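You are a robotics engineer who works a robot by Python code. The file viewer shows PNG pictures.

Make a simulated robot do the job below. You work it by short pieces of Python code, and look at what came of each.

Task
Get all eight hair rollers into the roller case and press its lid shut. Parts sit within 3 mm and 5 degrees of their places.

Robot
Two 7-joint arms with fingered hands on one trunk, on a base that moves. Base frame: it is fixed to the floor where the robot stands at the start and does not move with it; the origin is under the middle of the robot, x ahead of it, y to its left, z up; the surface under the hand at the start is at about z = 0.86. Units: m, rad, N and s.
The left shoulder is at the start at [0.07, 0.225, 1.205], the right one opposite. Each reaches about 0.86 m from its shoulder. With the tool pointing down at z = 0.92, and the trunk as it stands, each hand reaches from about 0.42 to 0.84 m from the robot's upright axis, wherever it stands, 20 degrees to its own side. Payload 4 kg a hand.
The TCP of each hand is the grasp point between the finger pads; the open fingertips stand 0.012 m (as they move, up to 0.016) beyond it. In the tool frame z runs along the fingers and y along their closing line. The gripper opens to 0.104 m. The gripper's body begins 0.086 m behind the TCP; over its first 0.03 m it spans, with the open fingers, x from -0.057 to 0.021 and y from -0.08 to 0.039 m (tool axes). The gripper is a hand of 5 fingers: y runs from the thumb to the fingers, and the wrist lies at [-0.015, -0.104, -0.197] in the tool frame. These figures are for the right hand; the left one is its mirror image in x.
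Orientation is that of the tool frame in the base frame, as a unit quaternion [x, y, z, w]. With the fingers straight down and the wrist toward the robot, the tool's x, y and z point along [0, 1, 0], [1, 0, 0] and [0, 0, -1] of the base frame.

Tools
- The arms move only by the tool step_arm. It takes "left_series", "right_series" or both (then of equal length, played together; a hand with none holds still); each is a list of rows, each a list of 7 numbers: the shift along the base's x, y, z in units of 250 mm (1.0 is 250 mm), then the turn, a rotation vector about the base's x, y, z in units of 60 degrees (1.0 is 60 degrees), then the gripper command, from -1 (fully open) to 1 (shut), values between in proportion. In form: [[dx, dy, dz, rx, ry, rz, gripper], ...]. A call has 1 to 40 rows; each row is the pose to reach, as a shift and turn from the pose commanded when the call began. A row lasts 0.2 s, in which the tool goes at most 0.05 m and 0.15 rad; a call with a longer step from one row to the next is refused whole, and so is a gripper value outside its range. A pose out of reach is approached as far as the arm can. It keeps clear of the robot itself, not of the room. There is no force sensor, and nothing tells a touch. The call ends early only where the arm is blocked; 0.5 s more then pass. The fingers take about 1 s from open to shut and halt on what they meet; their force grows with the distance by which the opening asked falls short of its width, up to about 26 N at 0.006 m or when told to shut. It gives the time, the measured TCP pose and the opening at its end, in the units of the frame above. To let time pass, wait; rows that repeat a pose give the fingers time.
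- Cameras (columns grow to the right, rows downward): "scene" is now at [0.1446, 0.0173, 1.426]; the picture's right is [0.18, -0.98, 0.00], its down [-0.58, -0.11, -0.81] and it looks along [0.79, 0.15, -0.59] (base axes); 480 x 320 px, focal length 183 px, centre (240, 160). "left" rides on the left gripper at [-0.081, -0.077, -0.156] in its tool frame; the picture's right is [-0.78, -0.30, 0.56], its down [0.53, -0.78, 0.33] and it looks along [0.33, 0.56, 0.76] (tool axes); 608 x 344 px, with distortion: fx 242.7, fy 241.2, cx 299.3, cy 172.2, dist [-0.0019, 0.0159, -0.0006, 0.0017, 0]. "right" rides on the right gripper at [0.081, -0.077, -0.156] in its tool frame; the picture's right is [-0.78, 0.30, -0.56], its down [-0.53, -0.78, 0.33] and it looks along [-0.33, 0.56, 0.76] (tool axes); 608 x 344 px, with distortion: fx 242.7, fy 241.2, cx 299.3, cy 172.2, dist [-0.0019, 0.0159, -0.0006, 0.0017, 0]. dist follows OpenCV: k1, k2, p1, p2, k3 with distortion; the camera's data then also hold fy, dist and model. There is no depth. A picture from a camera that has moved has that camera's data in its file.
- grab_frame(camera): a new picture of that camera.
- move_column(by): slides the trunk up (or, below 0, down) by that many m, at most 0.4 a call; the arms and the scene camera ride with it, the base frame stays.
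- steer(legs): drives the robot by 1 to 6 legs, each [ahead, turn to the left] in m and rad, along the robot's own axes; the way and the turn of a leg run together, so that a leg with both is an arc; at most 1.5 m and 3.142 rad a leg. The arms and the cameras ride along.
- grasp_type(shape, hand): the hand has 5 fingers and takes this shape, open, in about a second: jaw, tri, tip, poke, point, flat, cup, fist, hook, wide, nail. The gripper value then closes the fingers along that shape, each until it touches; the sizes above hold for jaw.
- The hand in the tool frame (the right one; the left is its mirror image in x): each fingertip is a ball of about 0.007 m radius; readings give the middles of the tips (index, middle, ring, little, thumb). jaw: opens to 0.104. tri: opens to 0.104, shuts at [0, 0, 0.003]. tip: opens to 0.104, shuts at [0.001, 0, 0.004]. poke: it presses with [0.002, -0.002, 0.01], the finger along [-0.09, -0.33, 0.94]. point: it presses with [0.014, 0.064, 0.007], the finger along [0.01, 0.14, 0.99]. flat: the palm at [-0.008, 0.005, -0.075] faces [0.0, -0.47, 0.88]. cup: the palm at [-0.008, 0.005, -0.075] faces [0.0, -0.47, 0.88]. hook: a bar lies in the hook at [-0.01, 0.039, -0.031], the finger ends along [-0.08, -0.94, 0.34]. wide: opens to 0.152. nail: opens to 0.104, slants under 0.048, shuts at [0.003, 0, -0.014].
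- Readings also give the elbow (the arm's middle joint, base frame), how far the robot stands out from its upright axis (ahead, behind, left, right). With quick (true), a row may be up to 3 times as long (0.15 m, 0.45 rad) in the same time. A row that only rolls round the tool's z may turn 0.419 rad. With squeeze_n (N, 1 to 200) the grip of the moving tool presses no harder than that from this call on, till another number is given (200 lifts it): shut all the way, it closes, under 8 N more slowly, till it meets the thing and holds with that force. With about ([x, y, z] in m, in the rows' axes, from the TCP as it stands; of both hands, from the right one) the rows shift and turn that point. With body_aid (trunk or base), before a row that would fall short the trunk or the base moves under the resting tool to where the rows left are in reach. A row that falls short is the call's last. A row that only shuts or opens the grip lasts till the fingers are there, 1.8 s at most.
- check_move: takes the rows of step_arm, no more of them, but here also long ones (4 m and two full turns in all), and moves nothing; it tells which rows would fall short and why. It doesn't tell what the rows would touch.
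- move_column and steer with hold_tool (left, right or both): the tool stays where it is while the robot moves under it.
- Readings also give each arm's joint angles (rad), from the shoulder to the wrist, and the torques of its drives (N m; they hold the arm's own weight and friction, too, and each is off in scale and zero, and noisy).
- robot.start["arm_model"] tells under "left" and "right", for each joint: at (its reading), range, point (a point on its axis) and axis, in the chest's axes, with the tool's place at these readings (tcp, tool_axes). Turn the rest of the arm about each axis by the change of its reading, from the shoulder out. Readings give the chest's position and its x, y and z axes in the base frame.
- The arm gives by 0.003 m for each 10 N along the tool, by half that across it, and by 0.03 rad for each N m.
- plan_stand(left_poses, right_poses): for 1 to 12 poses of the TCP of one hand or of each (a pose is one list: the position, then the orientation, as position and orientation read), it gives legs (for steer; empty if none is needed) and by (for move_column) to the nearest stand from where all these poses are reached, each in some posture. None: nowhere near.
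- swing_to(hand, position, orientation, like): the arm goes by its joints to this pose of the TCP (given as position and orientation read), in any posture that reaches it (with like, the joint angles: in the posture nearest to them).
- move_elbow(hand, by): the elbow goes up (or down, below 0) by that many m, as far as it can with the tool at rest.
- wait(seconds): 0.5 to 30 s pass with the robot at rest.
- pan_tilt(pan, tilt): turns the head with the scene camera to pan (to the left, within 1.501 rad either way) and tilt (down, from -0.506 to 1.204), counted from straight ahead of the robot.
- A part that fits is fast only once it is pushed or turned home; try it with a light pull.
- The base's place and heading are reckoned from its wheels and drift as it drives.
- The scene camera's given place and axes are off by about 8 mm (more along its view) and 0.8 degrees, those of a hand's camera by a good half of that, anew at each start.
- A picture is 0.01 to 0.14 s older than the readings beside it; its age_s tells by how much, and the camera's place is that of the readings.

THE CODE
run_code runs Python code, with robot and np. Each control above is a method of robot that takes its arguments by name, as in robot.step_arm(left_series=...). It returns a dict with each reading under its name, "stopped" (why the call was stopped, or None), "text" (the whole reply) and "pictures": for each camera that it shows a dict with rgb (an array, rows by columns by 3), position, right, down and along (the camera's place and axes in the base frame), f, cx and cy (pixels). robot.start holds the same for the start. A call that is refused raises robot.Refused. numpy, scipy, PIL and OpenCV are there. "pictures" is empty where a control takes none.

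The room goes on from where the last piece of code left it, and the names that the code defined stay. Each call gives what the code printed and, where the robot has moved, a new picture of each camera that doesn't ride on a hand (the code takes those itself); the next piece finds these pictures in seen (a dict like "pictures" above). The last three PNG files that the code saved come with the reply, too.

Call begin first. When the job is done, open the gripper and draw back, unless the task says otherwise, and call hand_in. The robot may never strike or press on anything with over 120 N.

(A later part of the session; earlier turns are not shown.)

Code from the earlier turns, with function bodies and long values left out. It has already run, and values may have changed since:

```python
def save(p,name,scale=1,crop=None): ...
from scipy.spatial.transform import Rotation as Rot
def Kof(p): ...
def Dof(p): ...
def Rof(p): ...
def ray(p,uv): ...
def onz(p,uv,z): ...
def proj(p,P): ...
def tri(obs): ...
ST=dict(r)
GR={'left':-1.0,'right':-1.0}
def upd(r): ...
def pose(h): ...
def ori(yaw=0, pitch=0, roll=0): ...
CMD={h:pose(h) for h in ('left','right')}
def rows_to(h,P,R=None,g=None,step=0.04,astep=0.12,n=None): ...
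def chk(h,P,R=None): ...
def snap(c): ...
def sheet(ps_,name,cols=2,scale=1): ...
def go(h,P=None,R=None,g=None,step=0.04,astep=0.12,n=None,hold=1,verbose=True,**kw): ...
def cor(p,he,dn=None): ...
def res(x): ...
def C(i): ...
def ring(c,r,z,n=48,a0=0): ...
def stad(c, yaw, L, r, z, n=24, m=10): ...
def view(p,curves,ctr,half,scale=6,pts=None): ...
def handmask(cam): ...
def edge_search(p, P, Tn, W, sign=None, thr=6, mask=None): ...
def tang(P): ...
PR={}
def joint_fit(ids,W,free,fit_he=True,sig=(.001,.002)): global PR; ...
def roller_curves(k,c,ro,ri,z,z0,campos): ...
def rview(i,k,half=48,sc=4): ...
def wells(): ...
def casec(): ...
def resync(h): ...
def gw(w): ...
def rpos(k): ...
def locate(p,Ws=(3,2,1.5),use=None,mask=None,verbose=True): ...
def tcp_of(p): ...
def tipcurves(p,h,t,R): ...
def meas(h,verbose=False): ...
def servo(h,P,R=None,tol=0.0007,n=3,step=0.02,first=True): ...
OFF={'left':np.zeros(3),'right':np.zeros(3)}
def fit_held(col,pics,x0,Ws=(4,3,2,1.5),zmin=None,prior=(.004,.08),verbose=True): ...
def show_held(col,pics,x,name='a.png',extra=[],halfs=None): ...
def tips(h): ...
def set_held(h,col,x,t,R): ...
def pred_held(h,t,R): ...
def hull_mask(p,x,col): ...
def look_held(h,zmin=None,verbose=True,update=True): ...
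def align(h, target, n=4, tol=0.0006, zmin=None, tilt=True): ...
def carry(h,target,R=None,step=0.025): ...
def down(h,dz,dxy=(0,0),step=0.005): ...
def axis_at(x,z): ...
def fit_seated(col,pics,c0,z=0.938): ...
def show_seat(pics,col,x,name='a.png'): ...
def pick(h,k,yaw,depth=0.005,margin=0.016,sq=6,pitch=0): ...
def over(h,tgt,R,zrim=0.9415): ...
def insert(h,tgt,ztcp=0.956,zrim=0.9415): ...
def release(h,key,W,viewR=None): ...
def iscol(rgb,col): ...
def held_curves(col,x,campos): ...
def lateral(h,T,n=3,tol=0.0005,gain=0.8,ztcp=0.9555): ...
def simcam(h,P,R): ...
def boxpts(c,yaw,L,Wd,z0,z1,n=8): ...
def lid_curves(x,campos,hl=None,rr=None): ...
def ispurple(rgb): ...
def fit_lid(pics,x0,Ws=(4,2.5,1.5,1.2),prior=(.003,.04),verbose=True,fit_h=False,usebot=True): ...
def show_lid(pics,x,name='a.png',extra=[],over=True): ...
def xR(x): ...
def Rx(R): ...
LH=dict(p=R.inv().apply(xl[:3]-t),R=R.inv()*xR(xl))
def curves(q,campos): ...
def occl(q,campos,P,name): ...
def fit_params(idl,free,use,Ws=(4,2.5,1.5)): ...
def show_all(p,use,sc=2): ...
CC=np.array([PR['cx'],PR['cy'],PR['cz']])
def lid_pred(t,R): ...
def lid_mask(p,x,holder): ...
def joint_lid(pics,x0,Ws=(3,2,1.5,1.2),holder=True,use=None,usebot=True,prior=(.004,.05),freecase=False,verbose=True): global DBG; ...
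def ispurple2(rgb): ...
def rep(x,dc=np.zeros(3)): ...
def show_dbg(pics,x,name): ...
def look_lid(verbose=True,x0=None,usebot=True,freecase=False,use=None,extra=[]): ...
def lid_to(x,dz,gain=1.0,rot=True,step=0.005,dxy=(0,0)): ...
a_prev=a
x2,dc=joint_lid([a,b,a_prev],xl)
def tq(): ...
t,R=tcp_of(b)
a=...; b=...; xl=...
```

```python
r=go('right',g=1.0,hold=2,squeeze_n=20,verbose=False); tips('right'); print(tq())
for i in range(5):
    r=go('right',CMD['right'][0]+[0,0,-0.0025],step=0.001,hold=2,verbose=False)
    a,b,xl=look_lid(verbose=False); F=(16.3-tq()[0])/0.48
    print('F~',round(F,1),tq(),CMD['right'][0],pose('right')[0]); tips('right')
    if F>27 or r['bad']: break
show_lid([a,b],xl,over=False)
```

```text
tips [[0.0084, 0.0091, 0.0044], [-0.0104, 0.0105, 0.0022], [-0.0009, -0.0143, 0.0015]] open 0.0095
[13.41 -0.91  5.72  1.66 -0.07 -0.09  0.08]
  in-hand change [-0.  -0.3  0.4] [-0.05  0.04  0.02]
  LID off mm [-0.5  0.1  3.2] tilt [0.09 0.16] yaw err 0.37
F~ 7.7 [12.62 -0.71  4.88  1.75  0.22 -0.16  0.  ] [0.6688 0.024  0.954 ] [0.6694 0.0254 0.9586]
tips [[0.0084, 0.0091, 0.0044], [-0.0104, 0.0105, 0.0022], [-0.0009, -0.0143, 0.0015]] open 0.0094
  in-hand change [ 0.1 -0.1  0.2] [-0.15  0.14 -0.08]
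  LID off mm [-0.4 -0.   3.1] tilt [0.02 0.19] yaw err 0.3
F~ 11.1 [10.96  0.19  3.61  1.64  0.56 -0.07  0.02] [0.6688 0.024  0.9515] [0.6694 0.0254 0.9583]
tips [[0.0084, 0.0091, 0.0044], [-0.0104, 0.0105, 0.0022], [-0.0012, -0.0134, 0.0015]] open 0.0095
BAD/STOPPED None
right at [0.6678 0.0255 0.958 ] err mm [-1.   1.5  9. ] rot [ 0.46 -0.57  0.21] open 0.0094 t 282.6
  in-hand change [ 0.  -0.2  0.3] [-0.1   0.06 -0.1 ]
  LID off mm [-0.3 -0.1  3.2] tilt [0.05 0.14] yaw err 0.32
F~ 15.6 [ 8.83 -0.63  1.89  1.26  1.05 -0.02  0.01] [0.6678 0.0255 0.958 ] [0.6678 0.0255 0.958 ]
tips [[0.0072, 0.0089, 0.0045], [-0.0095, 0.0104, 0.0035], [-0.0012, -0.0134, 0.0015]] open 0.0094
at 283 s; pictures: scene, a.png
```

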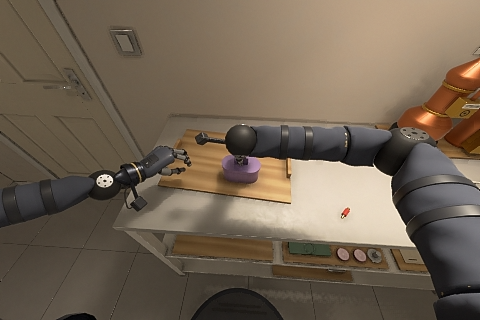

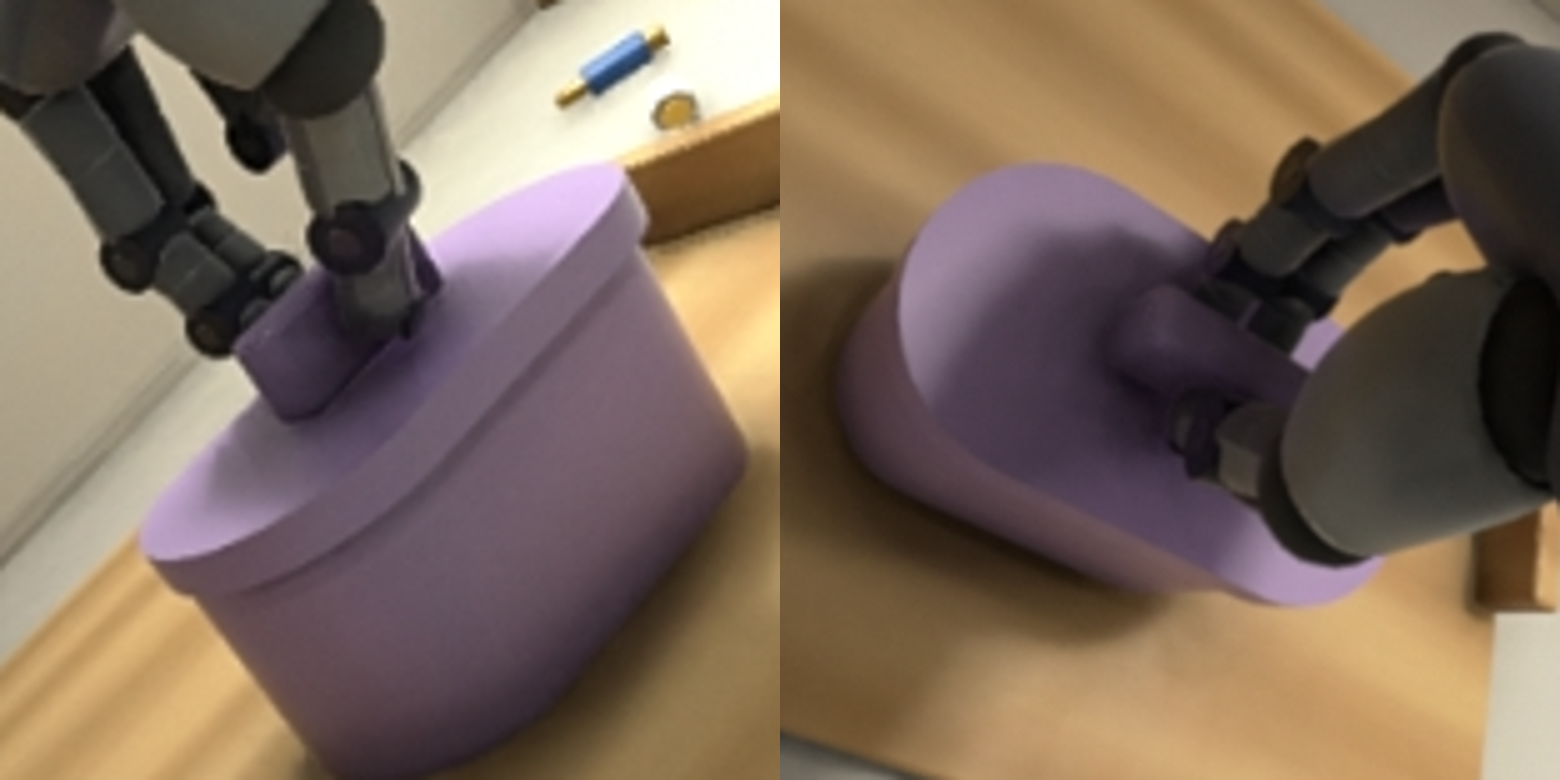

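```python
P_,R_=CMD['right']; CMD['right']=(np.array([0.6688,0.024,0.949]),Rot.from_rotvec(-np.radians([0.46,-0.57,0.21]))*R_)
def rel(h,d,n=3,hold=2,**kw):
    rows=[[float(v) for v in np.array(d)*(i/n)/0.25]+[0,0,0,GR[h]] for i in range(1,n+1)]; rows+=[rows[-1]]*hold
    r=upd(robot.step_arm(**{h+'_series':rows},**kw))
    extra=[l for l in r['text'].split('\n') if not any(l.startswith(k) for k in ['clock','left_','right_','trunk travel','robot x','stands out','chest','head pan','left joints allow','right joints allow'])]
    if extra or r['stopped']: print('TEXT',extra,r['stopped'])
    CMD[h]=(CMD[h][0]+d,CMD[h][1]); return r
for i in range(5):
    r=rel('right',[0,0,-0.003])
    F=(16.3-tq()[0])/0.48
    a,b,xl=look_lid(verbose=False)
    print('F~',round(F,1),tq(),CMD['right'][0],pose('right')[0]); tips('right')
    if F>33 or r['stopped']: break
show_lid([a,b],xl,over=False)
```

```text
in-hand change [-0.  -0.1  0.4] [-0.09  0.2  -0.02]
  LID off mm [ 0.1 -0.   3.3] tilt [0.04 0.17] yaw err 0.27
F~ 19.7 [ 6.84 -0.42  0.73  1.38  1.61 -0.17 -0.04] [0.6688 0.024  0.946 ] [0.6683 0.0257 0.9578]
tips [[0.0072, 0.0089, 0.0045], [-0.0095, 0.0104, 0.0035], [-0.0012, -0.0134, 0.0015]] open 0.0095
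  in-hand change [-0.1 -0.1  0.4] [-0.02  0.12 -0.07]
  LID off mm [0.1 0.1 3.3] tilt [0.02 0.1 ] yaw err 0.18
F~ 24.8 [ 4.39 -0.57 -0.55  1.36  2.06 -0.3  -0.11] [0.6688 0.024  0.943 ] [0.6685 0.0258 0.9572]
tips [[0.0071, 0.0091, 0.0031], [-0.0095, 0.0104, 0.0035], [-0.0012, -0.0134, 0.0015]] open 0.0096
  in-hand change [-0.  -0.1  0.3] [-0.07  0.18 -0.  ]
  LID off mm [0.1 0.2 3.3] tilt [-0.01  0.17] yaw err 0.17
F~ 27.6 [ 3.03 -0.6  -1.72  1.2   2.33 -0.43 -0.07] [0.6688 0.024  0.94  ] [0.6686 0.0259 0.9569]
tips [[0.0071, 0.0091, 0.0031], [-0.0095, 0.0104, 0.0035], [-0.0012, -0.0134, 0.0015]] open 0.0097
  in-hand change [ 0.  -0.1  0.2] [-0.2   0.28 -0.17]
  LID off mm [0.2 0.2 2.9] tilt [-0.16  0.25] yaw err -0.06
F~ 32.9 [ 0.5  -0.83 -3.28  0.91  2.91 -0.53 -0.12] [0.6688 0.024  0.937 ] [0.6699 0.0263 0.9573]
tips [[0.0071, 0.0091, 0.0031], [-0.0092, 0.0092, 0.0032], [-0.0012, -0.0134, 0.0015]] open 0.0102
  in-hand change [-0.3 -0.1  0.6] [0.02 0.   0.17]
  LID off mm [0.2 0.2 2.9] tilt [-0.13  0.15] yaw err 0.07
F~ 35.3 [-0.65 -0.8  -4.23  0.91  3.22 -0.63 -0.13] [0.6688 0.024  0.934 ] [0.6702 0.0264 0.9569]
tips [[0.0071, 0.0091, 0.0031], [-0.0092, 0.0092, 0.0032], [-0.0007, -0.0138, 0.001]] open 0.0102
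at 288 s; pictures: scene, a.png
```

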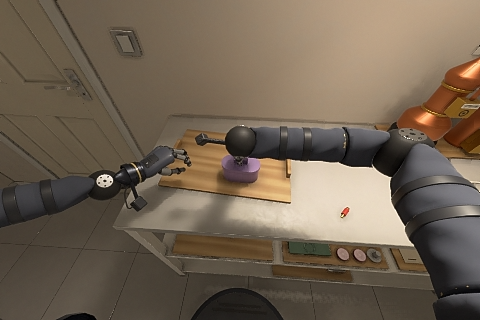

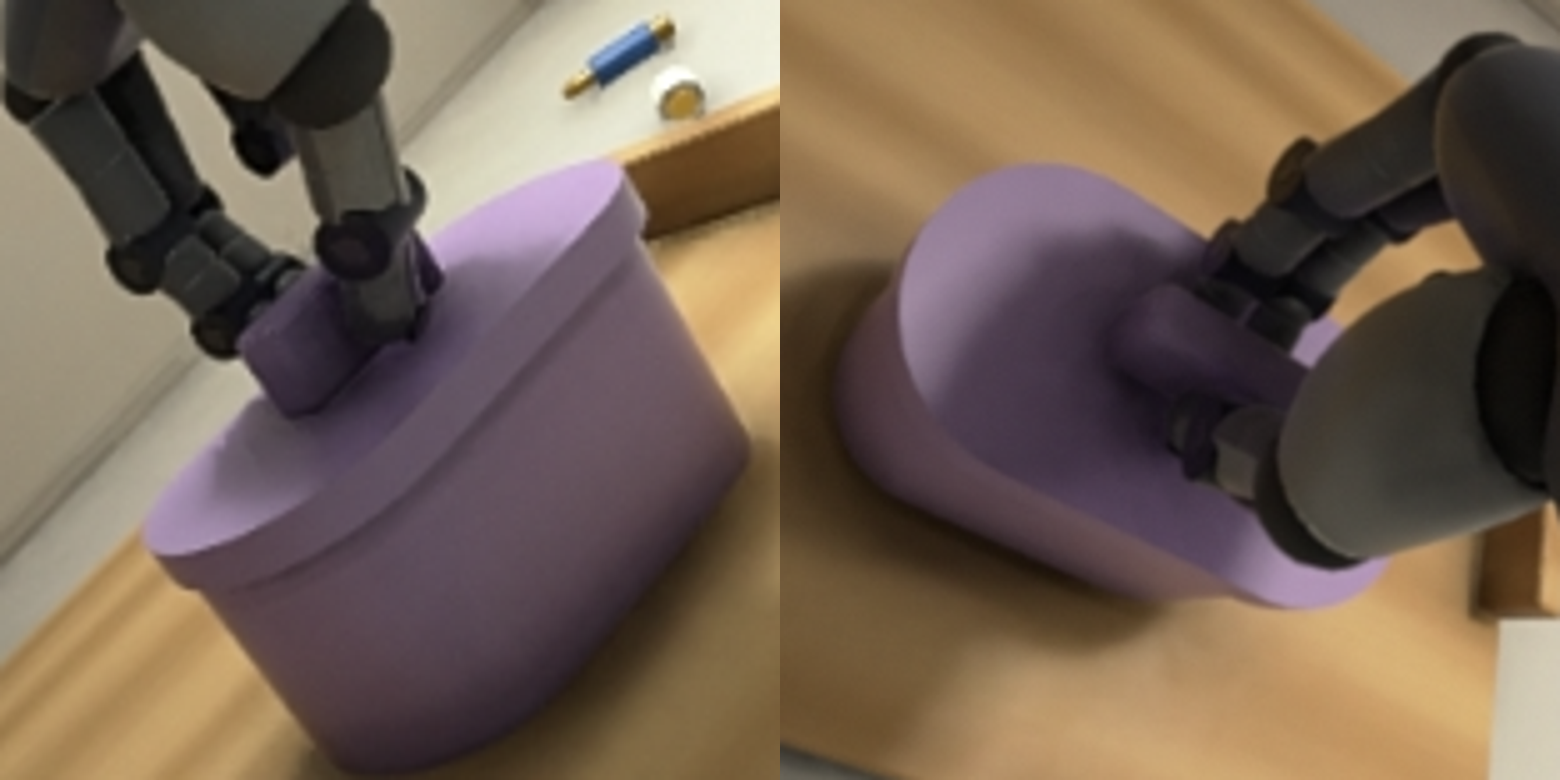

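```python
r=rel('right',[0,0,0.021],n=14); print(tq(),CMD['right'][0],pose('right')[0])
r=rel('right',[0,0,0.002],n=2); print(tq(),CMD['right'][0],pose('right')[0])
a0,b0,xl=look_lid(verbose=False)
def case_bottom(p):
    pc=C(p); c=np.array([PR['cx'],PR['cy'],0]); P=stad(c,PR['cyaw'],PR['cL'],PR['cbr'],PR['cbz']); T=tang(P); N=np.c_[T[:,1],-T[:,0],T[:,2]]
    d=(pc['position']-P); d/=np.linalg.norm(d,axis=1)[:,None]; vis=(d*N).sum(1)>0.5
    u,n,ok=edge_search(pc,(P+[0,0,.002],T),N,4,(0.1,0.6,-0.8),thr=2); ok&=vis
    dz=((u-proj(pc,P))*n).sum(1)/((proj(pc,P+[0,0,.001])-proj(pc,P))*n).sum(1); print('  case bottom dz mm',np.round(np.median(dz[ok]),2),ok.sum())
case_bottom(a0)
for i in range(2):
    r=rel('right',[0,0,0.0025],n=4); print(tq(),CMD['right'][0],pose('right')[0])
    a,b,xl=look_lid(verbose=False,use={'tray'}); case_bottom(a)
    if xl[2]-CC[2]>0.0055: break
ctr=CC-[0,0,.025]
sheet([view(C(a0),[],ctr,90,4),view(C(a),[],ctr,90,4)],'a.png',2)
```

```text
[12.66 -0.02  5.19  1.9   0.23  0.21  0.01] [0.6688 0.024  0.955 ] [0.668  0.0254 0.9575]
[14.67  0.62  6.34  1.67 -0.27  0.24  0.  ] [0.6688 0.024  0.957 ] [0.6676 0.0249 0.9578]
  in-hand change [ 0.5  0.9 -2.5] [ 0.49 -1.13 -0.6 ]
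  LID off mm [-0.1  0.3  3.1] tilt [-0.06  0.23] yaw err -0.37
  case bottom dz mm -0.67 22
[16.79 -0.5   7.84  1.92 -0.9  -0.08  0.09] [0.6688 0.024  0.9595] [0.6689 0.0254 0.9595]
  in-hand change [-0.2 -0.  -0.6] [0.16 0.24 0.53]
  LID off mm [-2.3 -0.4  3.6] tilt [0.11 0.33] yaw err 0.05
  case bottom dz mm -1.73 22
[17.33 -0.42  8.55  1.92 -1.03  0.03  0.11] [0.6688 0.024  0.962 ] [0.6677 0.0255 0.9618]
  in-hand change [-0.3  0.5 -0.1] [0.4  0.08 2.47]
  LID off mm [-0.7 -0.4  5.8] tilt [0.47 0.55] yaw err 2.44
  case bottom dz mm 0.59 22
at 296 s; pictures: scene, a.png
```

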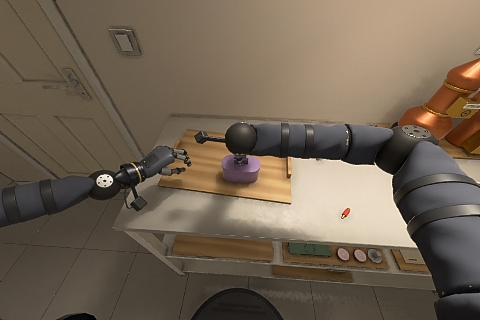

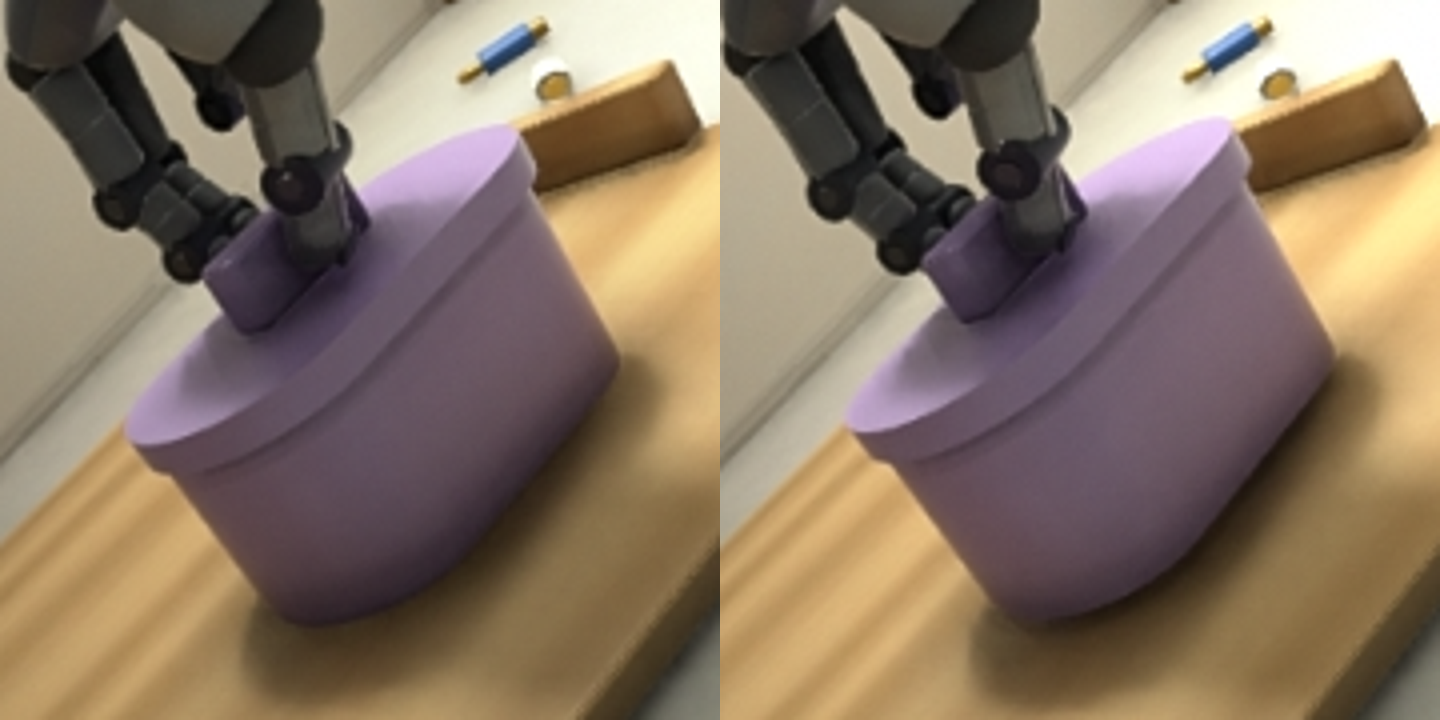

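```python
lid_to(xl,0.0055,gain=0.9,step=0.001); print(tq())
a,b,xl=look_lid(verbose=False,use={'tray'})
for i in range(3):
    r=rel('right',[0,0,-0.0018],n=4); print(tq(),CMD['right'][0],pose('right')[0])
    if tq()[0]<15.3: break
a,b,xl=look_lid(verbose=False,freecase=True)
show_lid([a,b],xl,over=False)
```

```text
[17.17 -0.6   8.32  1.56 -1.05  0.03  0.09]
  in-hand change [-0.2  0.1  0.3] [ 0.27 -0.05  0.56]
  LID off mm [-0.3 -0.4  5.5] tilt [ 0.19 -0.1 ] yaw err 1.02
[17.4  -0.07  8.28  1.77 -1.01  0.05  0.07] [0.6693 0.0244 0.96  ] [0.6687 0.0261 0.9591]
[17.62 -0.24  7.95  1.76 -0.96  0.05  0.11] [0.6693 0.0244 0.9582] [0.669  0.0264 0.9597]
[14.69 -0.3   6.45  2.32 -0.18  0.04  0.03] [0.6693 0.0244 0.9564] [0.669  0.0257 0.96  ]
  in-hand change [ 0.1 -0.1  0.4] [-0.29  0.16 -1.55]
  LID off mm [-0.   0.4  3.6] tilt [ 0.01 -0.  ] yaw err -0.31
at 300 s; pictures: scene, a.png
```

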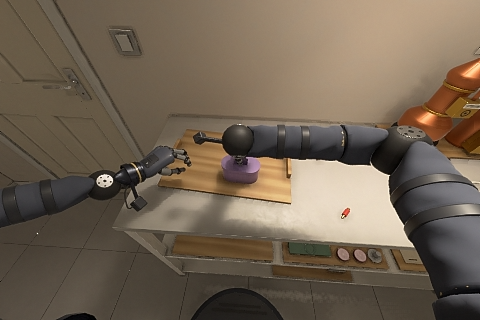

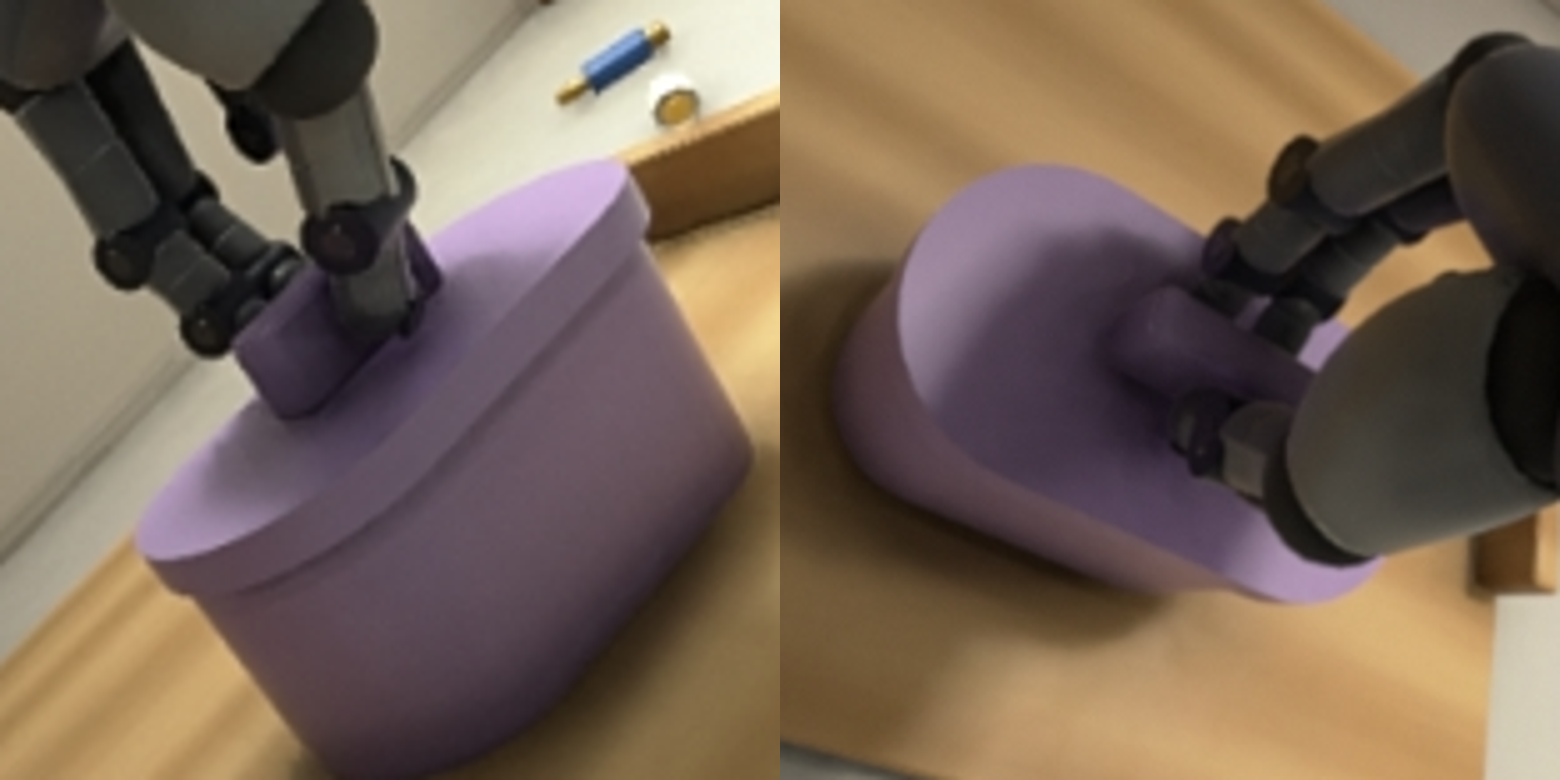

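```python
r=rel('right',[0,0,-0.018],n=12,hold=4); print('F~',(16.3-tq()[0])/0.48,pose('right')[0],r['stopped'])
assert not r['stopped']
r=rel('right',[0,0,0.019],n=12); print(tq(),CMD['right'][0],pose('right')[0])
r=go('right',g=gw(0.04),hold=3); tips('right')
r=go('right',CMD['right'][0]+[0,0,0.07],step=0.012,hold=1)
r=go('right',(0.70,-0.115,1.01),ori(25,10,15),hold=2)
xf=np.r_[CC+[0,0,0.003],0,0,PR['cyaw']]
a,b,xl=look_lid(x0=xf,freecase=True,use={'tray','cside'})
show_lid([a,b],xl,over=False); show_dbg([a,b],xl,'b.png')
```

```text
F~ 27.645833333333336 [0.6702 0.0273 0.9563] None
[16.01 -0.41  7.34  1.27 -0.65  0.24  0.08] [0.6693 0.0244 0.9574] [0.6689 0.0255 0.9583]
right at [0.669  0.0256 0.9582] err mm [-0.3  1.2  0.8] rot [ 0.02 -0.14  0.37] open 0.0395 t 308.8
tips [[0.0095, 0.0272, 0.0042], [-0.0096, 0.0273, 0.0042], [0.0002, -0.0276, 0.0031]] open 0.0395
right at [0.6686 0.0249 1.0285] err mm [-0.7  0.5  1.1] rot [ 0.02 -0.14  0.21] open 0.0395 t 310.5
right at [ 0.6991 -0.1128  1.0117] err mm [-0.9  2.2  1.7] rot [ 0.11 -0.1  -0.01] open 0.0395 t 312.4
  joint n [(102, 124), (75, 111)] med 0.19 dn [[0.6, 0.6, 0.4, -0.6, -0.9, 0.4], [1.1, -0.5, -0.2, 0.6, -1.7, 0.8]] sd [0.13 0.38 0.15] [0.08 0.14 0.14]
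  case moved mm [-1.29  1.52] deg 0.62
  LID off mm [ 1.3 -0.5  2.9] tilt [-0.08 -0.19] yaw err -1.41
at 312 s; pictures: scene, a.png, b.png
```

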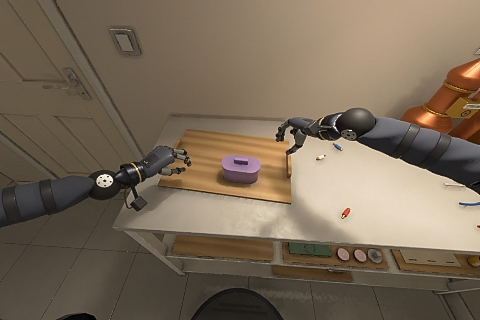

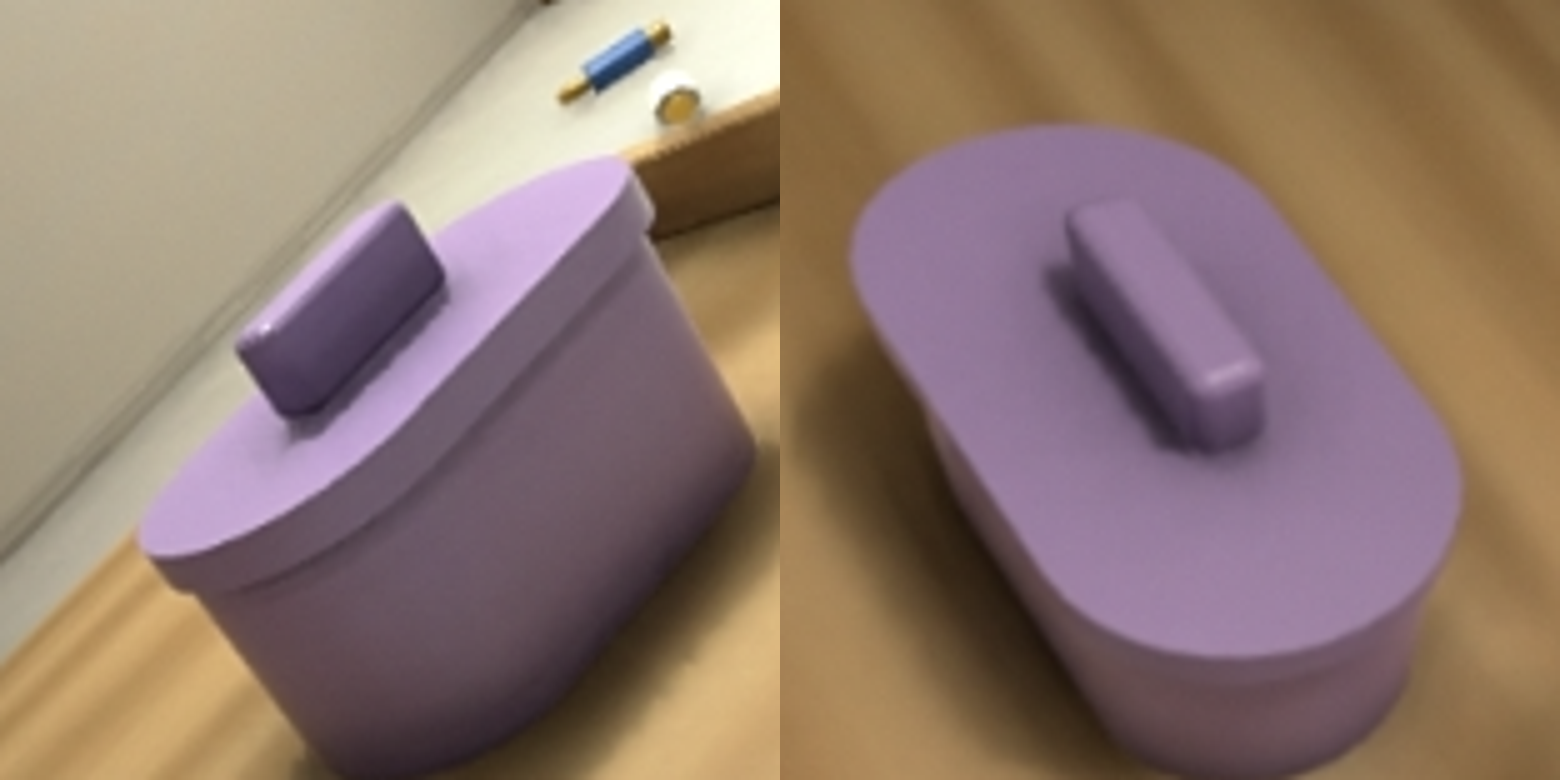

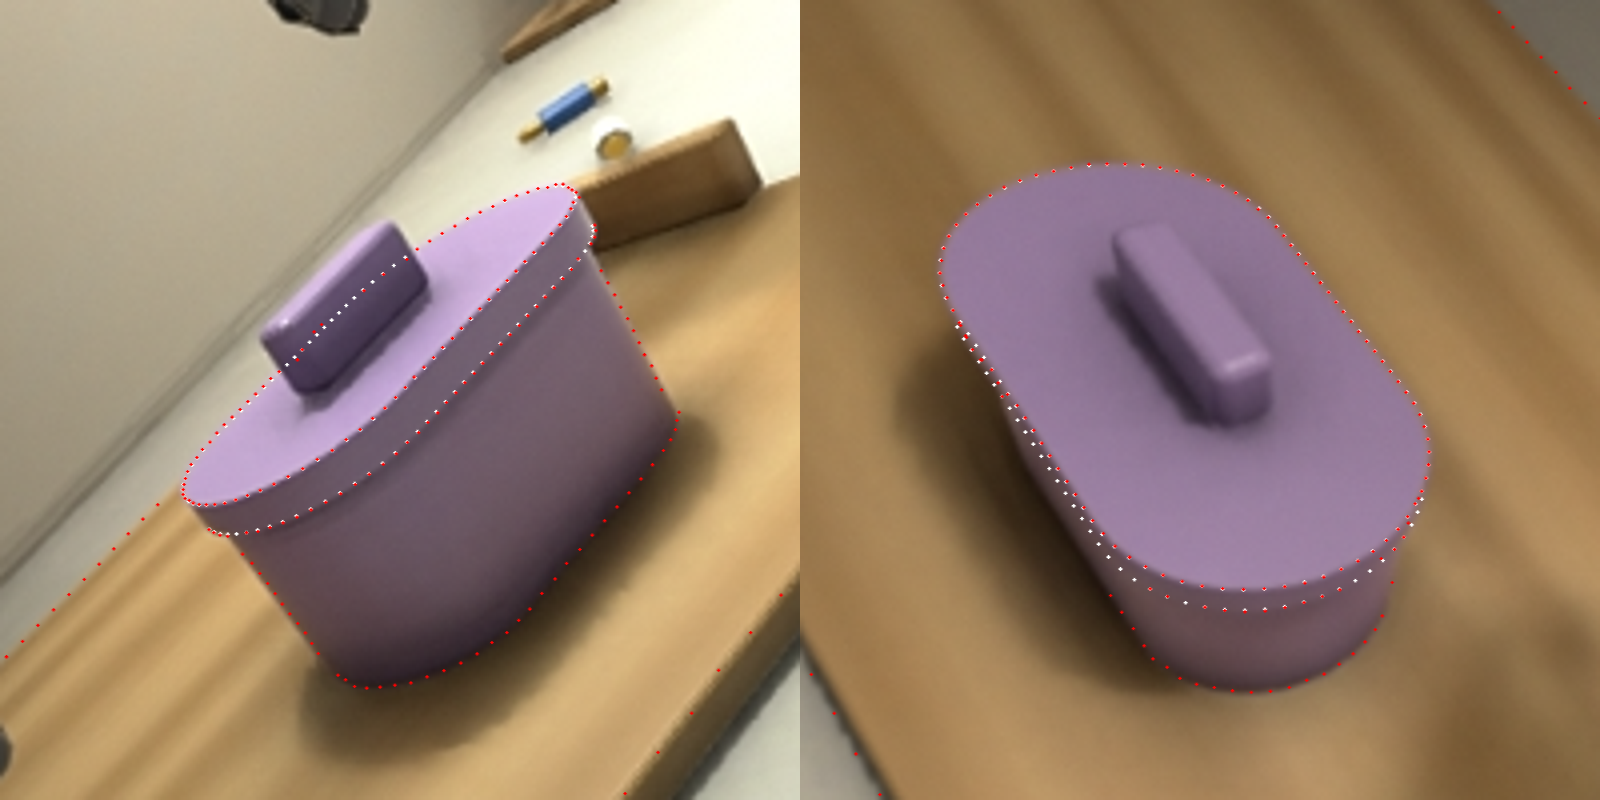

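```python
r=go('left',(0.62,0.28,1.10),ori(-30,20,0),step=0.03)
r=go('left',g=-1.0,hold=2)
r=go('right',(0.64,-0.2,1.13),ori(15,5,5),g=-1.0,step=0.03,hold=2)
r=upd(robot.wait(seconds=2))
a,b,xl=look_lid(x0=xf,freecase=False,use={'tray'})
s_=snap('scene'); save(s_,'a.png',4,(120,100,400,240)); save(b,'b.png',2)
```

```text
TEXT: ['left hand out of reach, approached as far as the arm can: row 3 (row 3: joint 3, 5 at its end (1 is at the shoulder); short by 0.026 m and 0.052 rad)']
BAD/STOPPED None
left at [0.6253 0.2333 1.0073] err mm [  5.3 -46.7 -92.7] rot [-6.12 -9.05 -5.57] open 0.0099 t 313.6
left at [0.6258 0.2333 1.0068] err mm [ 0.5  0.  -0.5] rot [0. 0. 0.] open 0.0974 t 315.1
right at [ 0.6404 -0.1977  1.1299] err mm [ 0.4  2.3 -0.1] rot [0.31 0.05 0.02] open 0.0951 t 317.2
  joint n [(71, 118), (48, 101)] med 0.1 dn [[-2.1, -0.2, 0.0, -1.0, 0.5, -0.8], [-0.6, 0.0, 0.4, -0.6, -0.9, 1.0]] sd [0.23 0.31 0.22] [0.1  0.15 0.14]
  LID off mm [-1.2  1.   3.5] tilt [-0.05 -0.43] yaw err -0.62
at 322 s; pictures: scene, a.png, b.png
```

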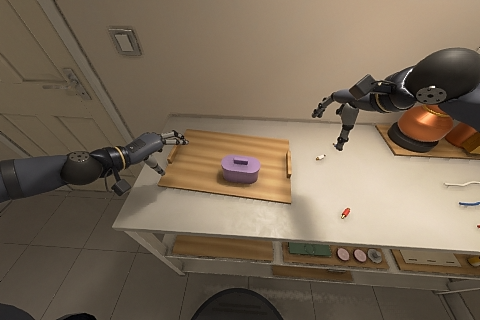

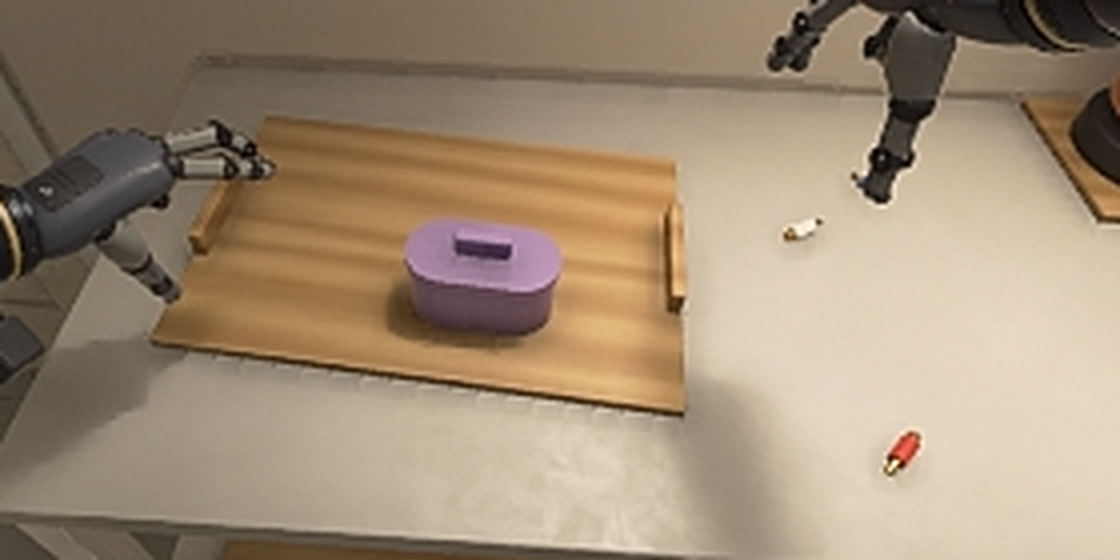

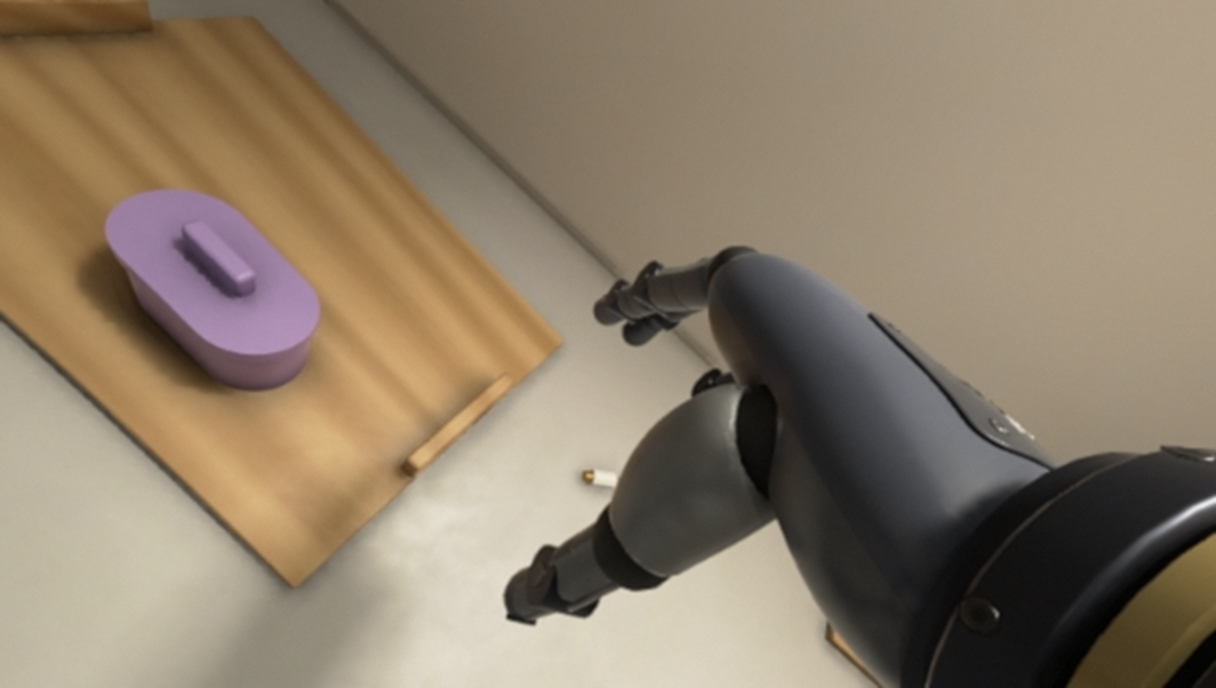

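```python
r=upd(robot.move_column(by=0.12)); print(r['stopped'],ST['left_position'],ST['right_position'],ST['left_opening'],ST['right_opening'])
```

```text
None [0.6265, 0.2353, 1.1262] [0.641, -0.197, 1.2502] 0.0974 0.0951
at 326 s; pictures: scene
```

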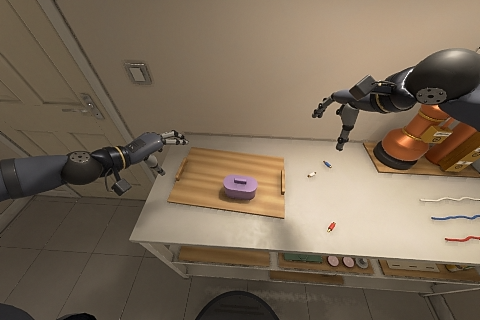

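Request:
hand_in()

```text
Handed in.
```

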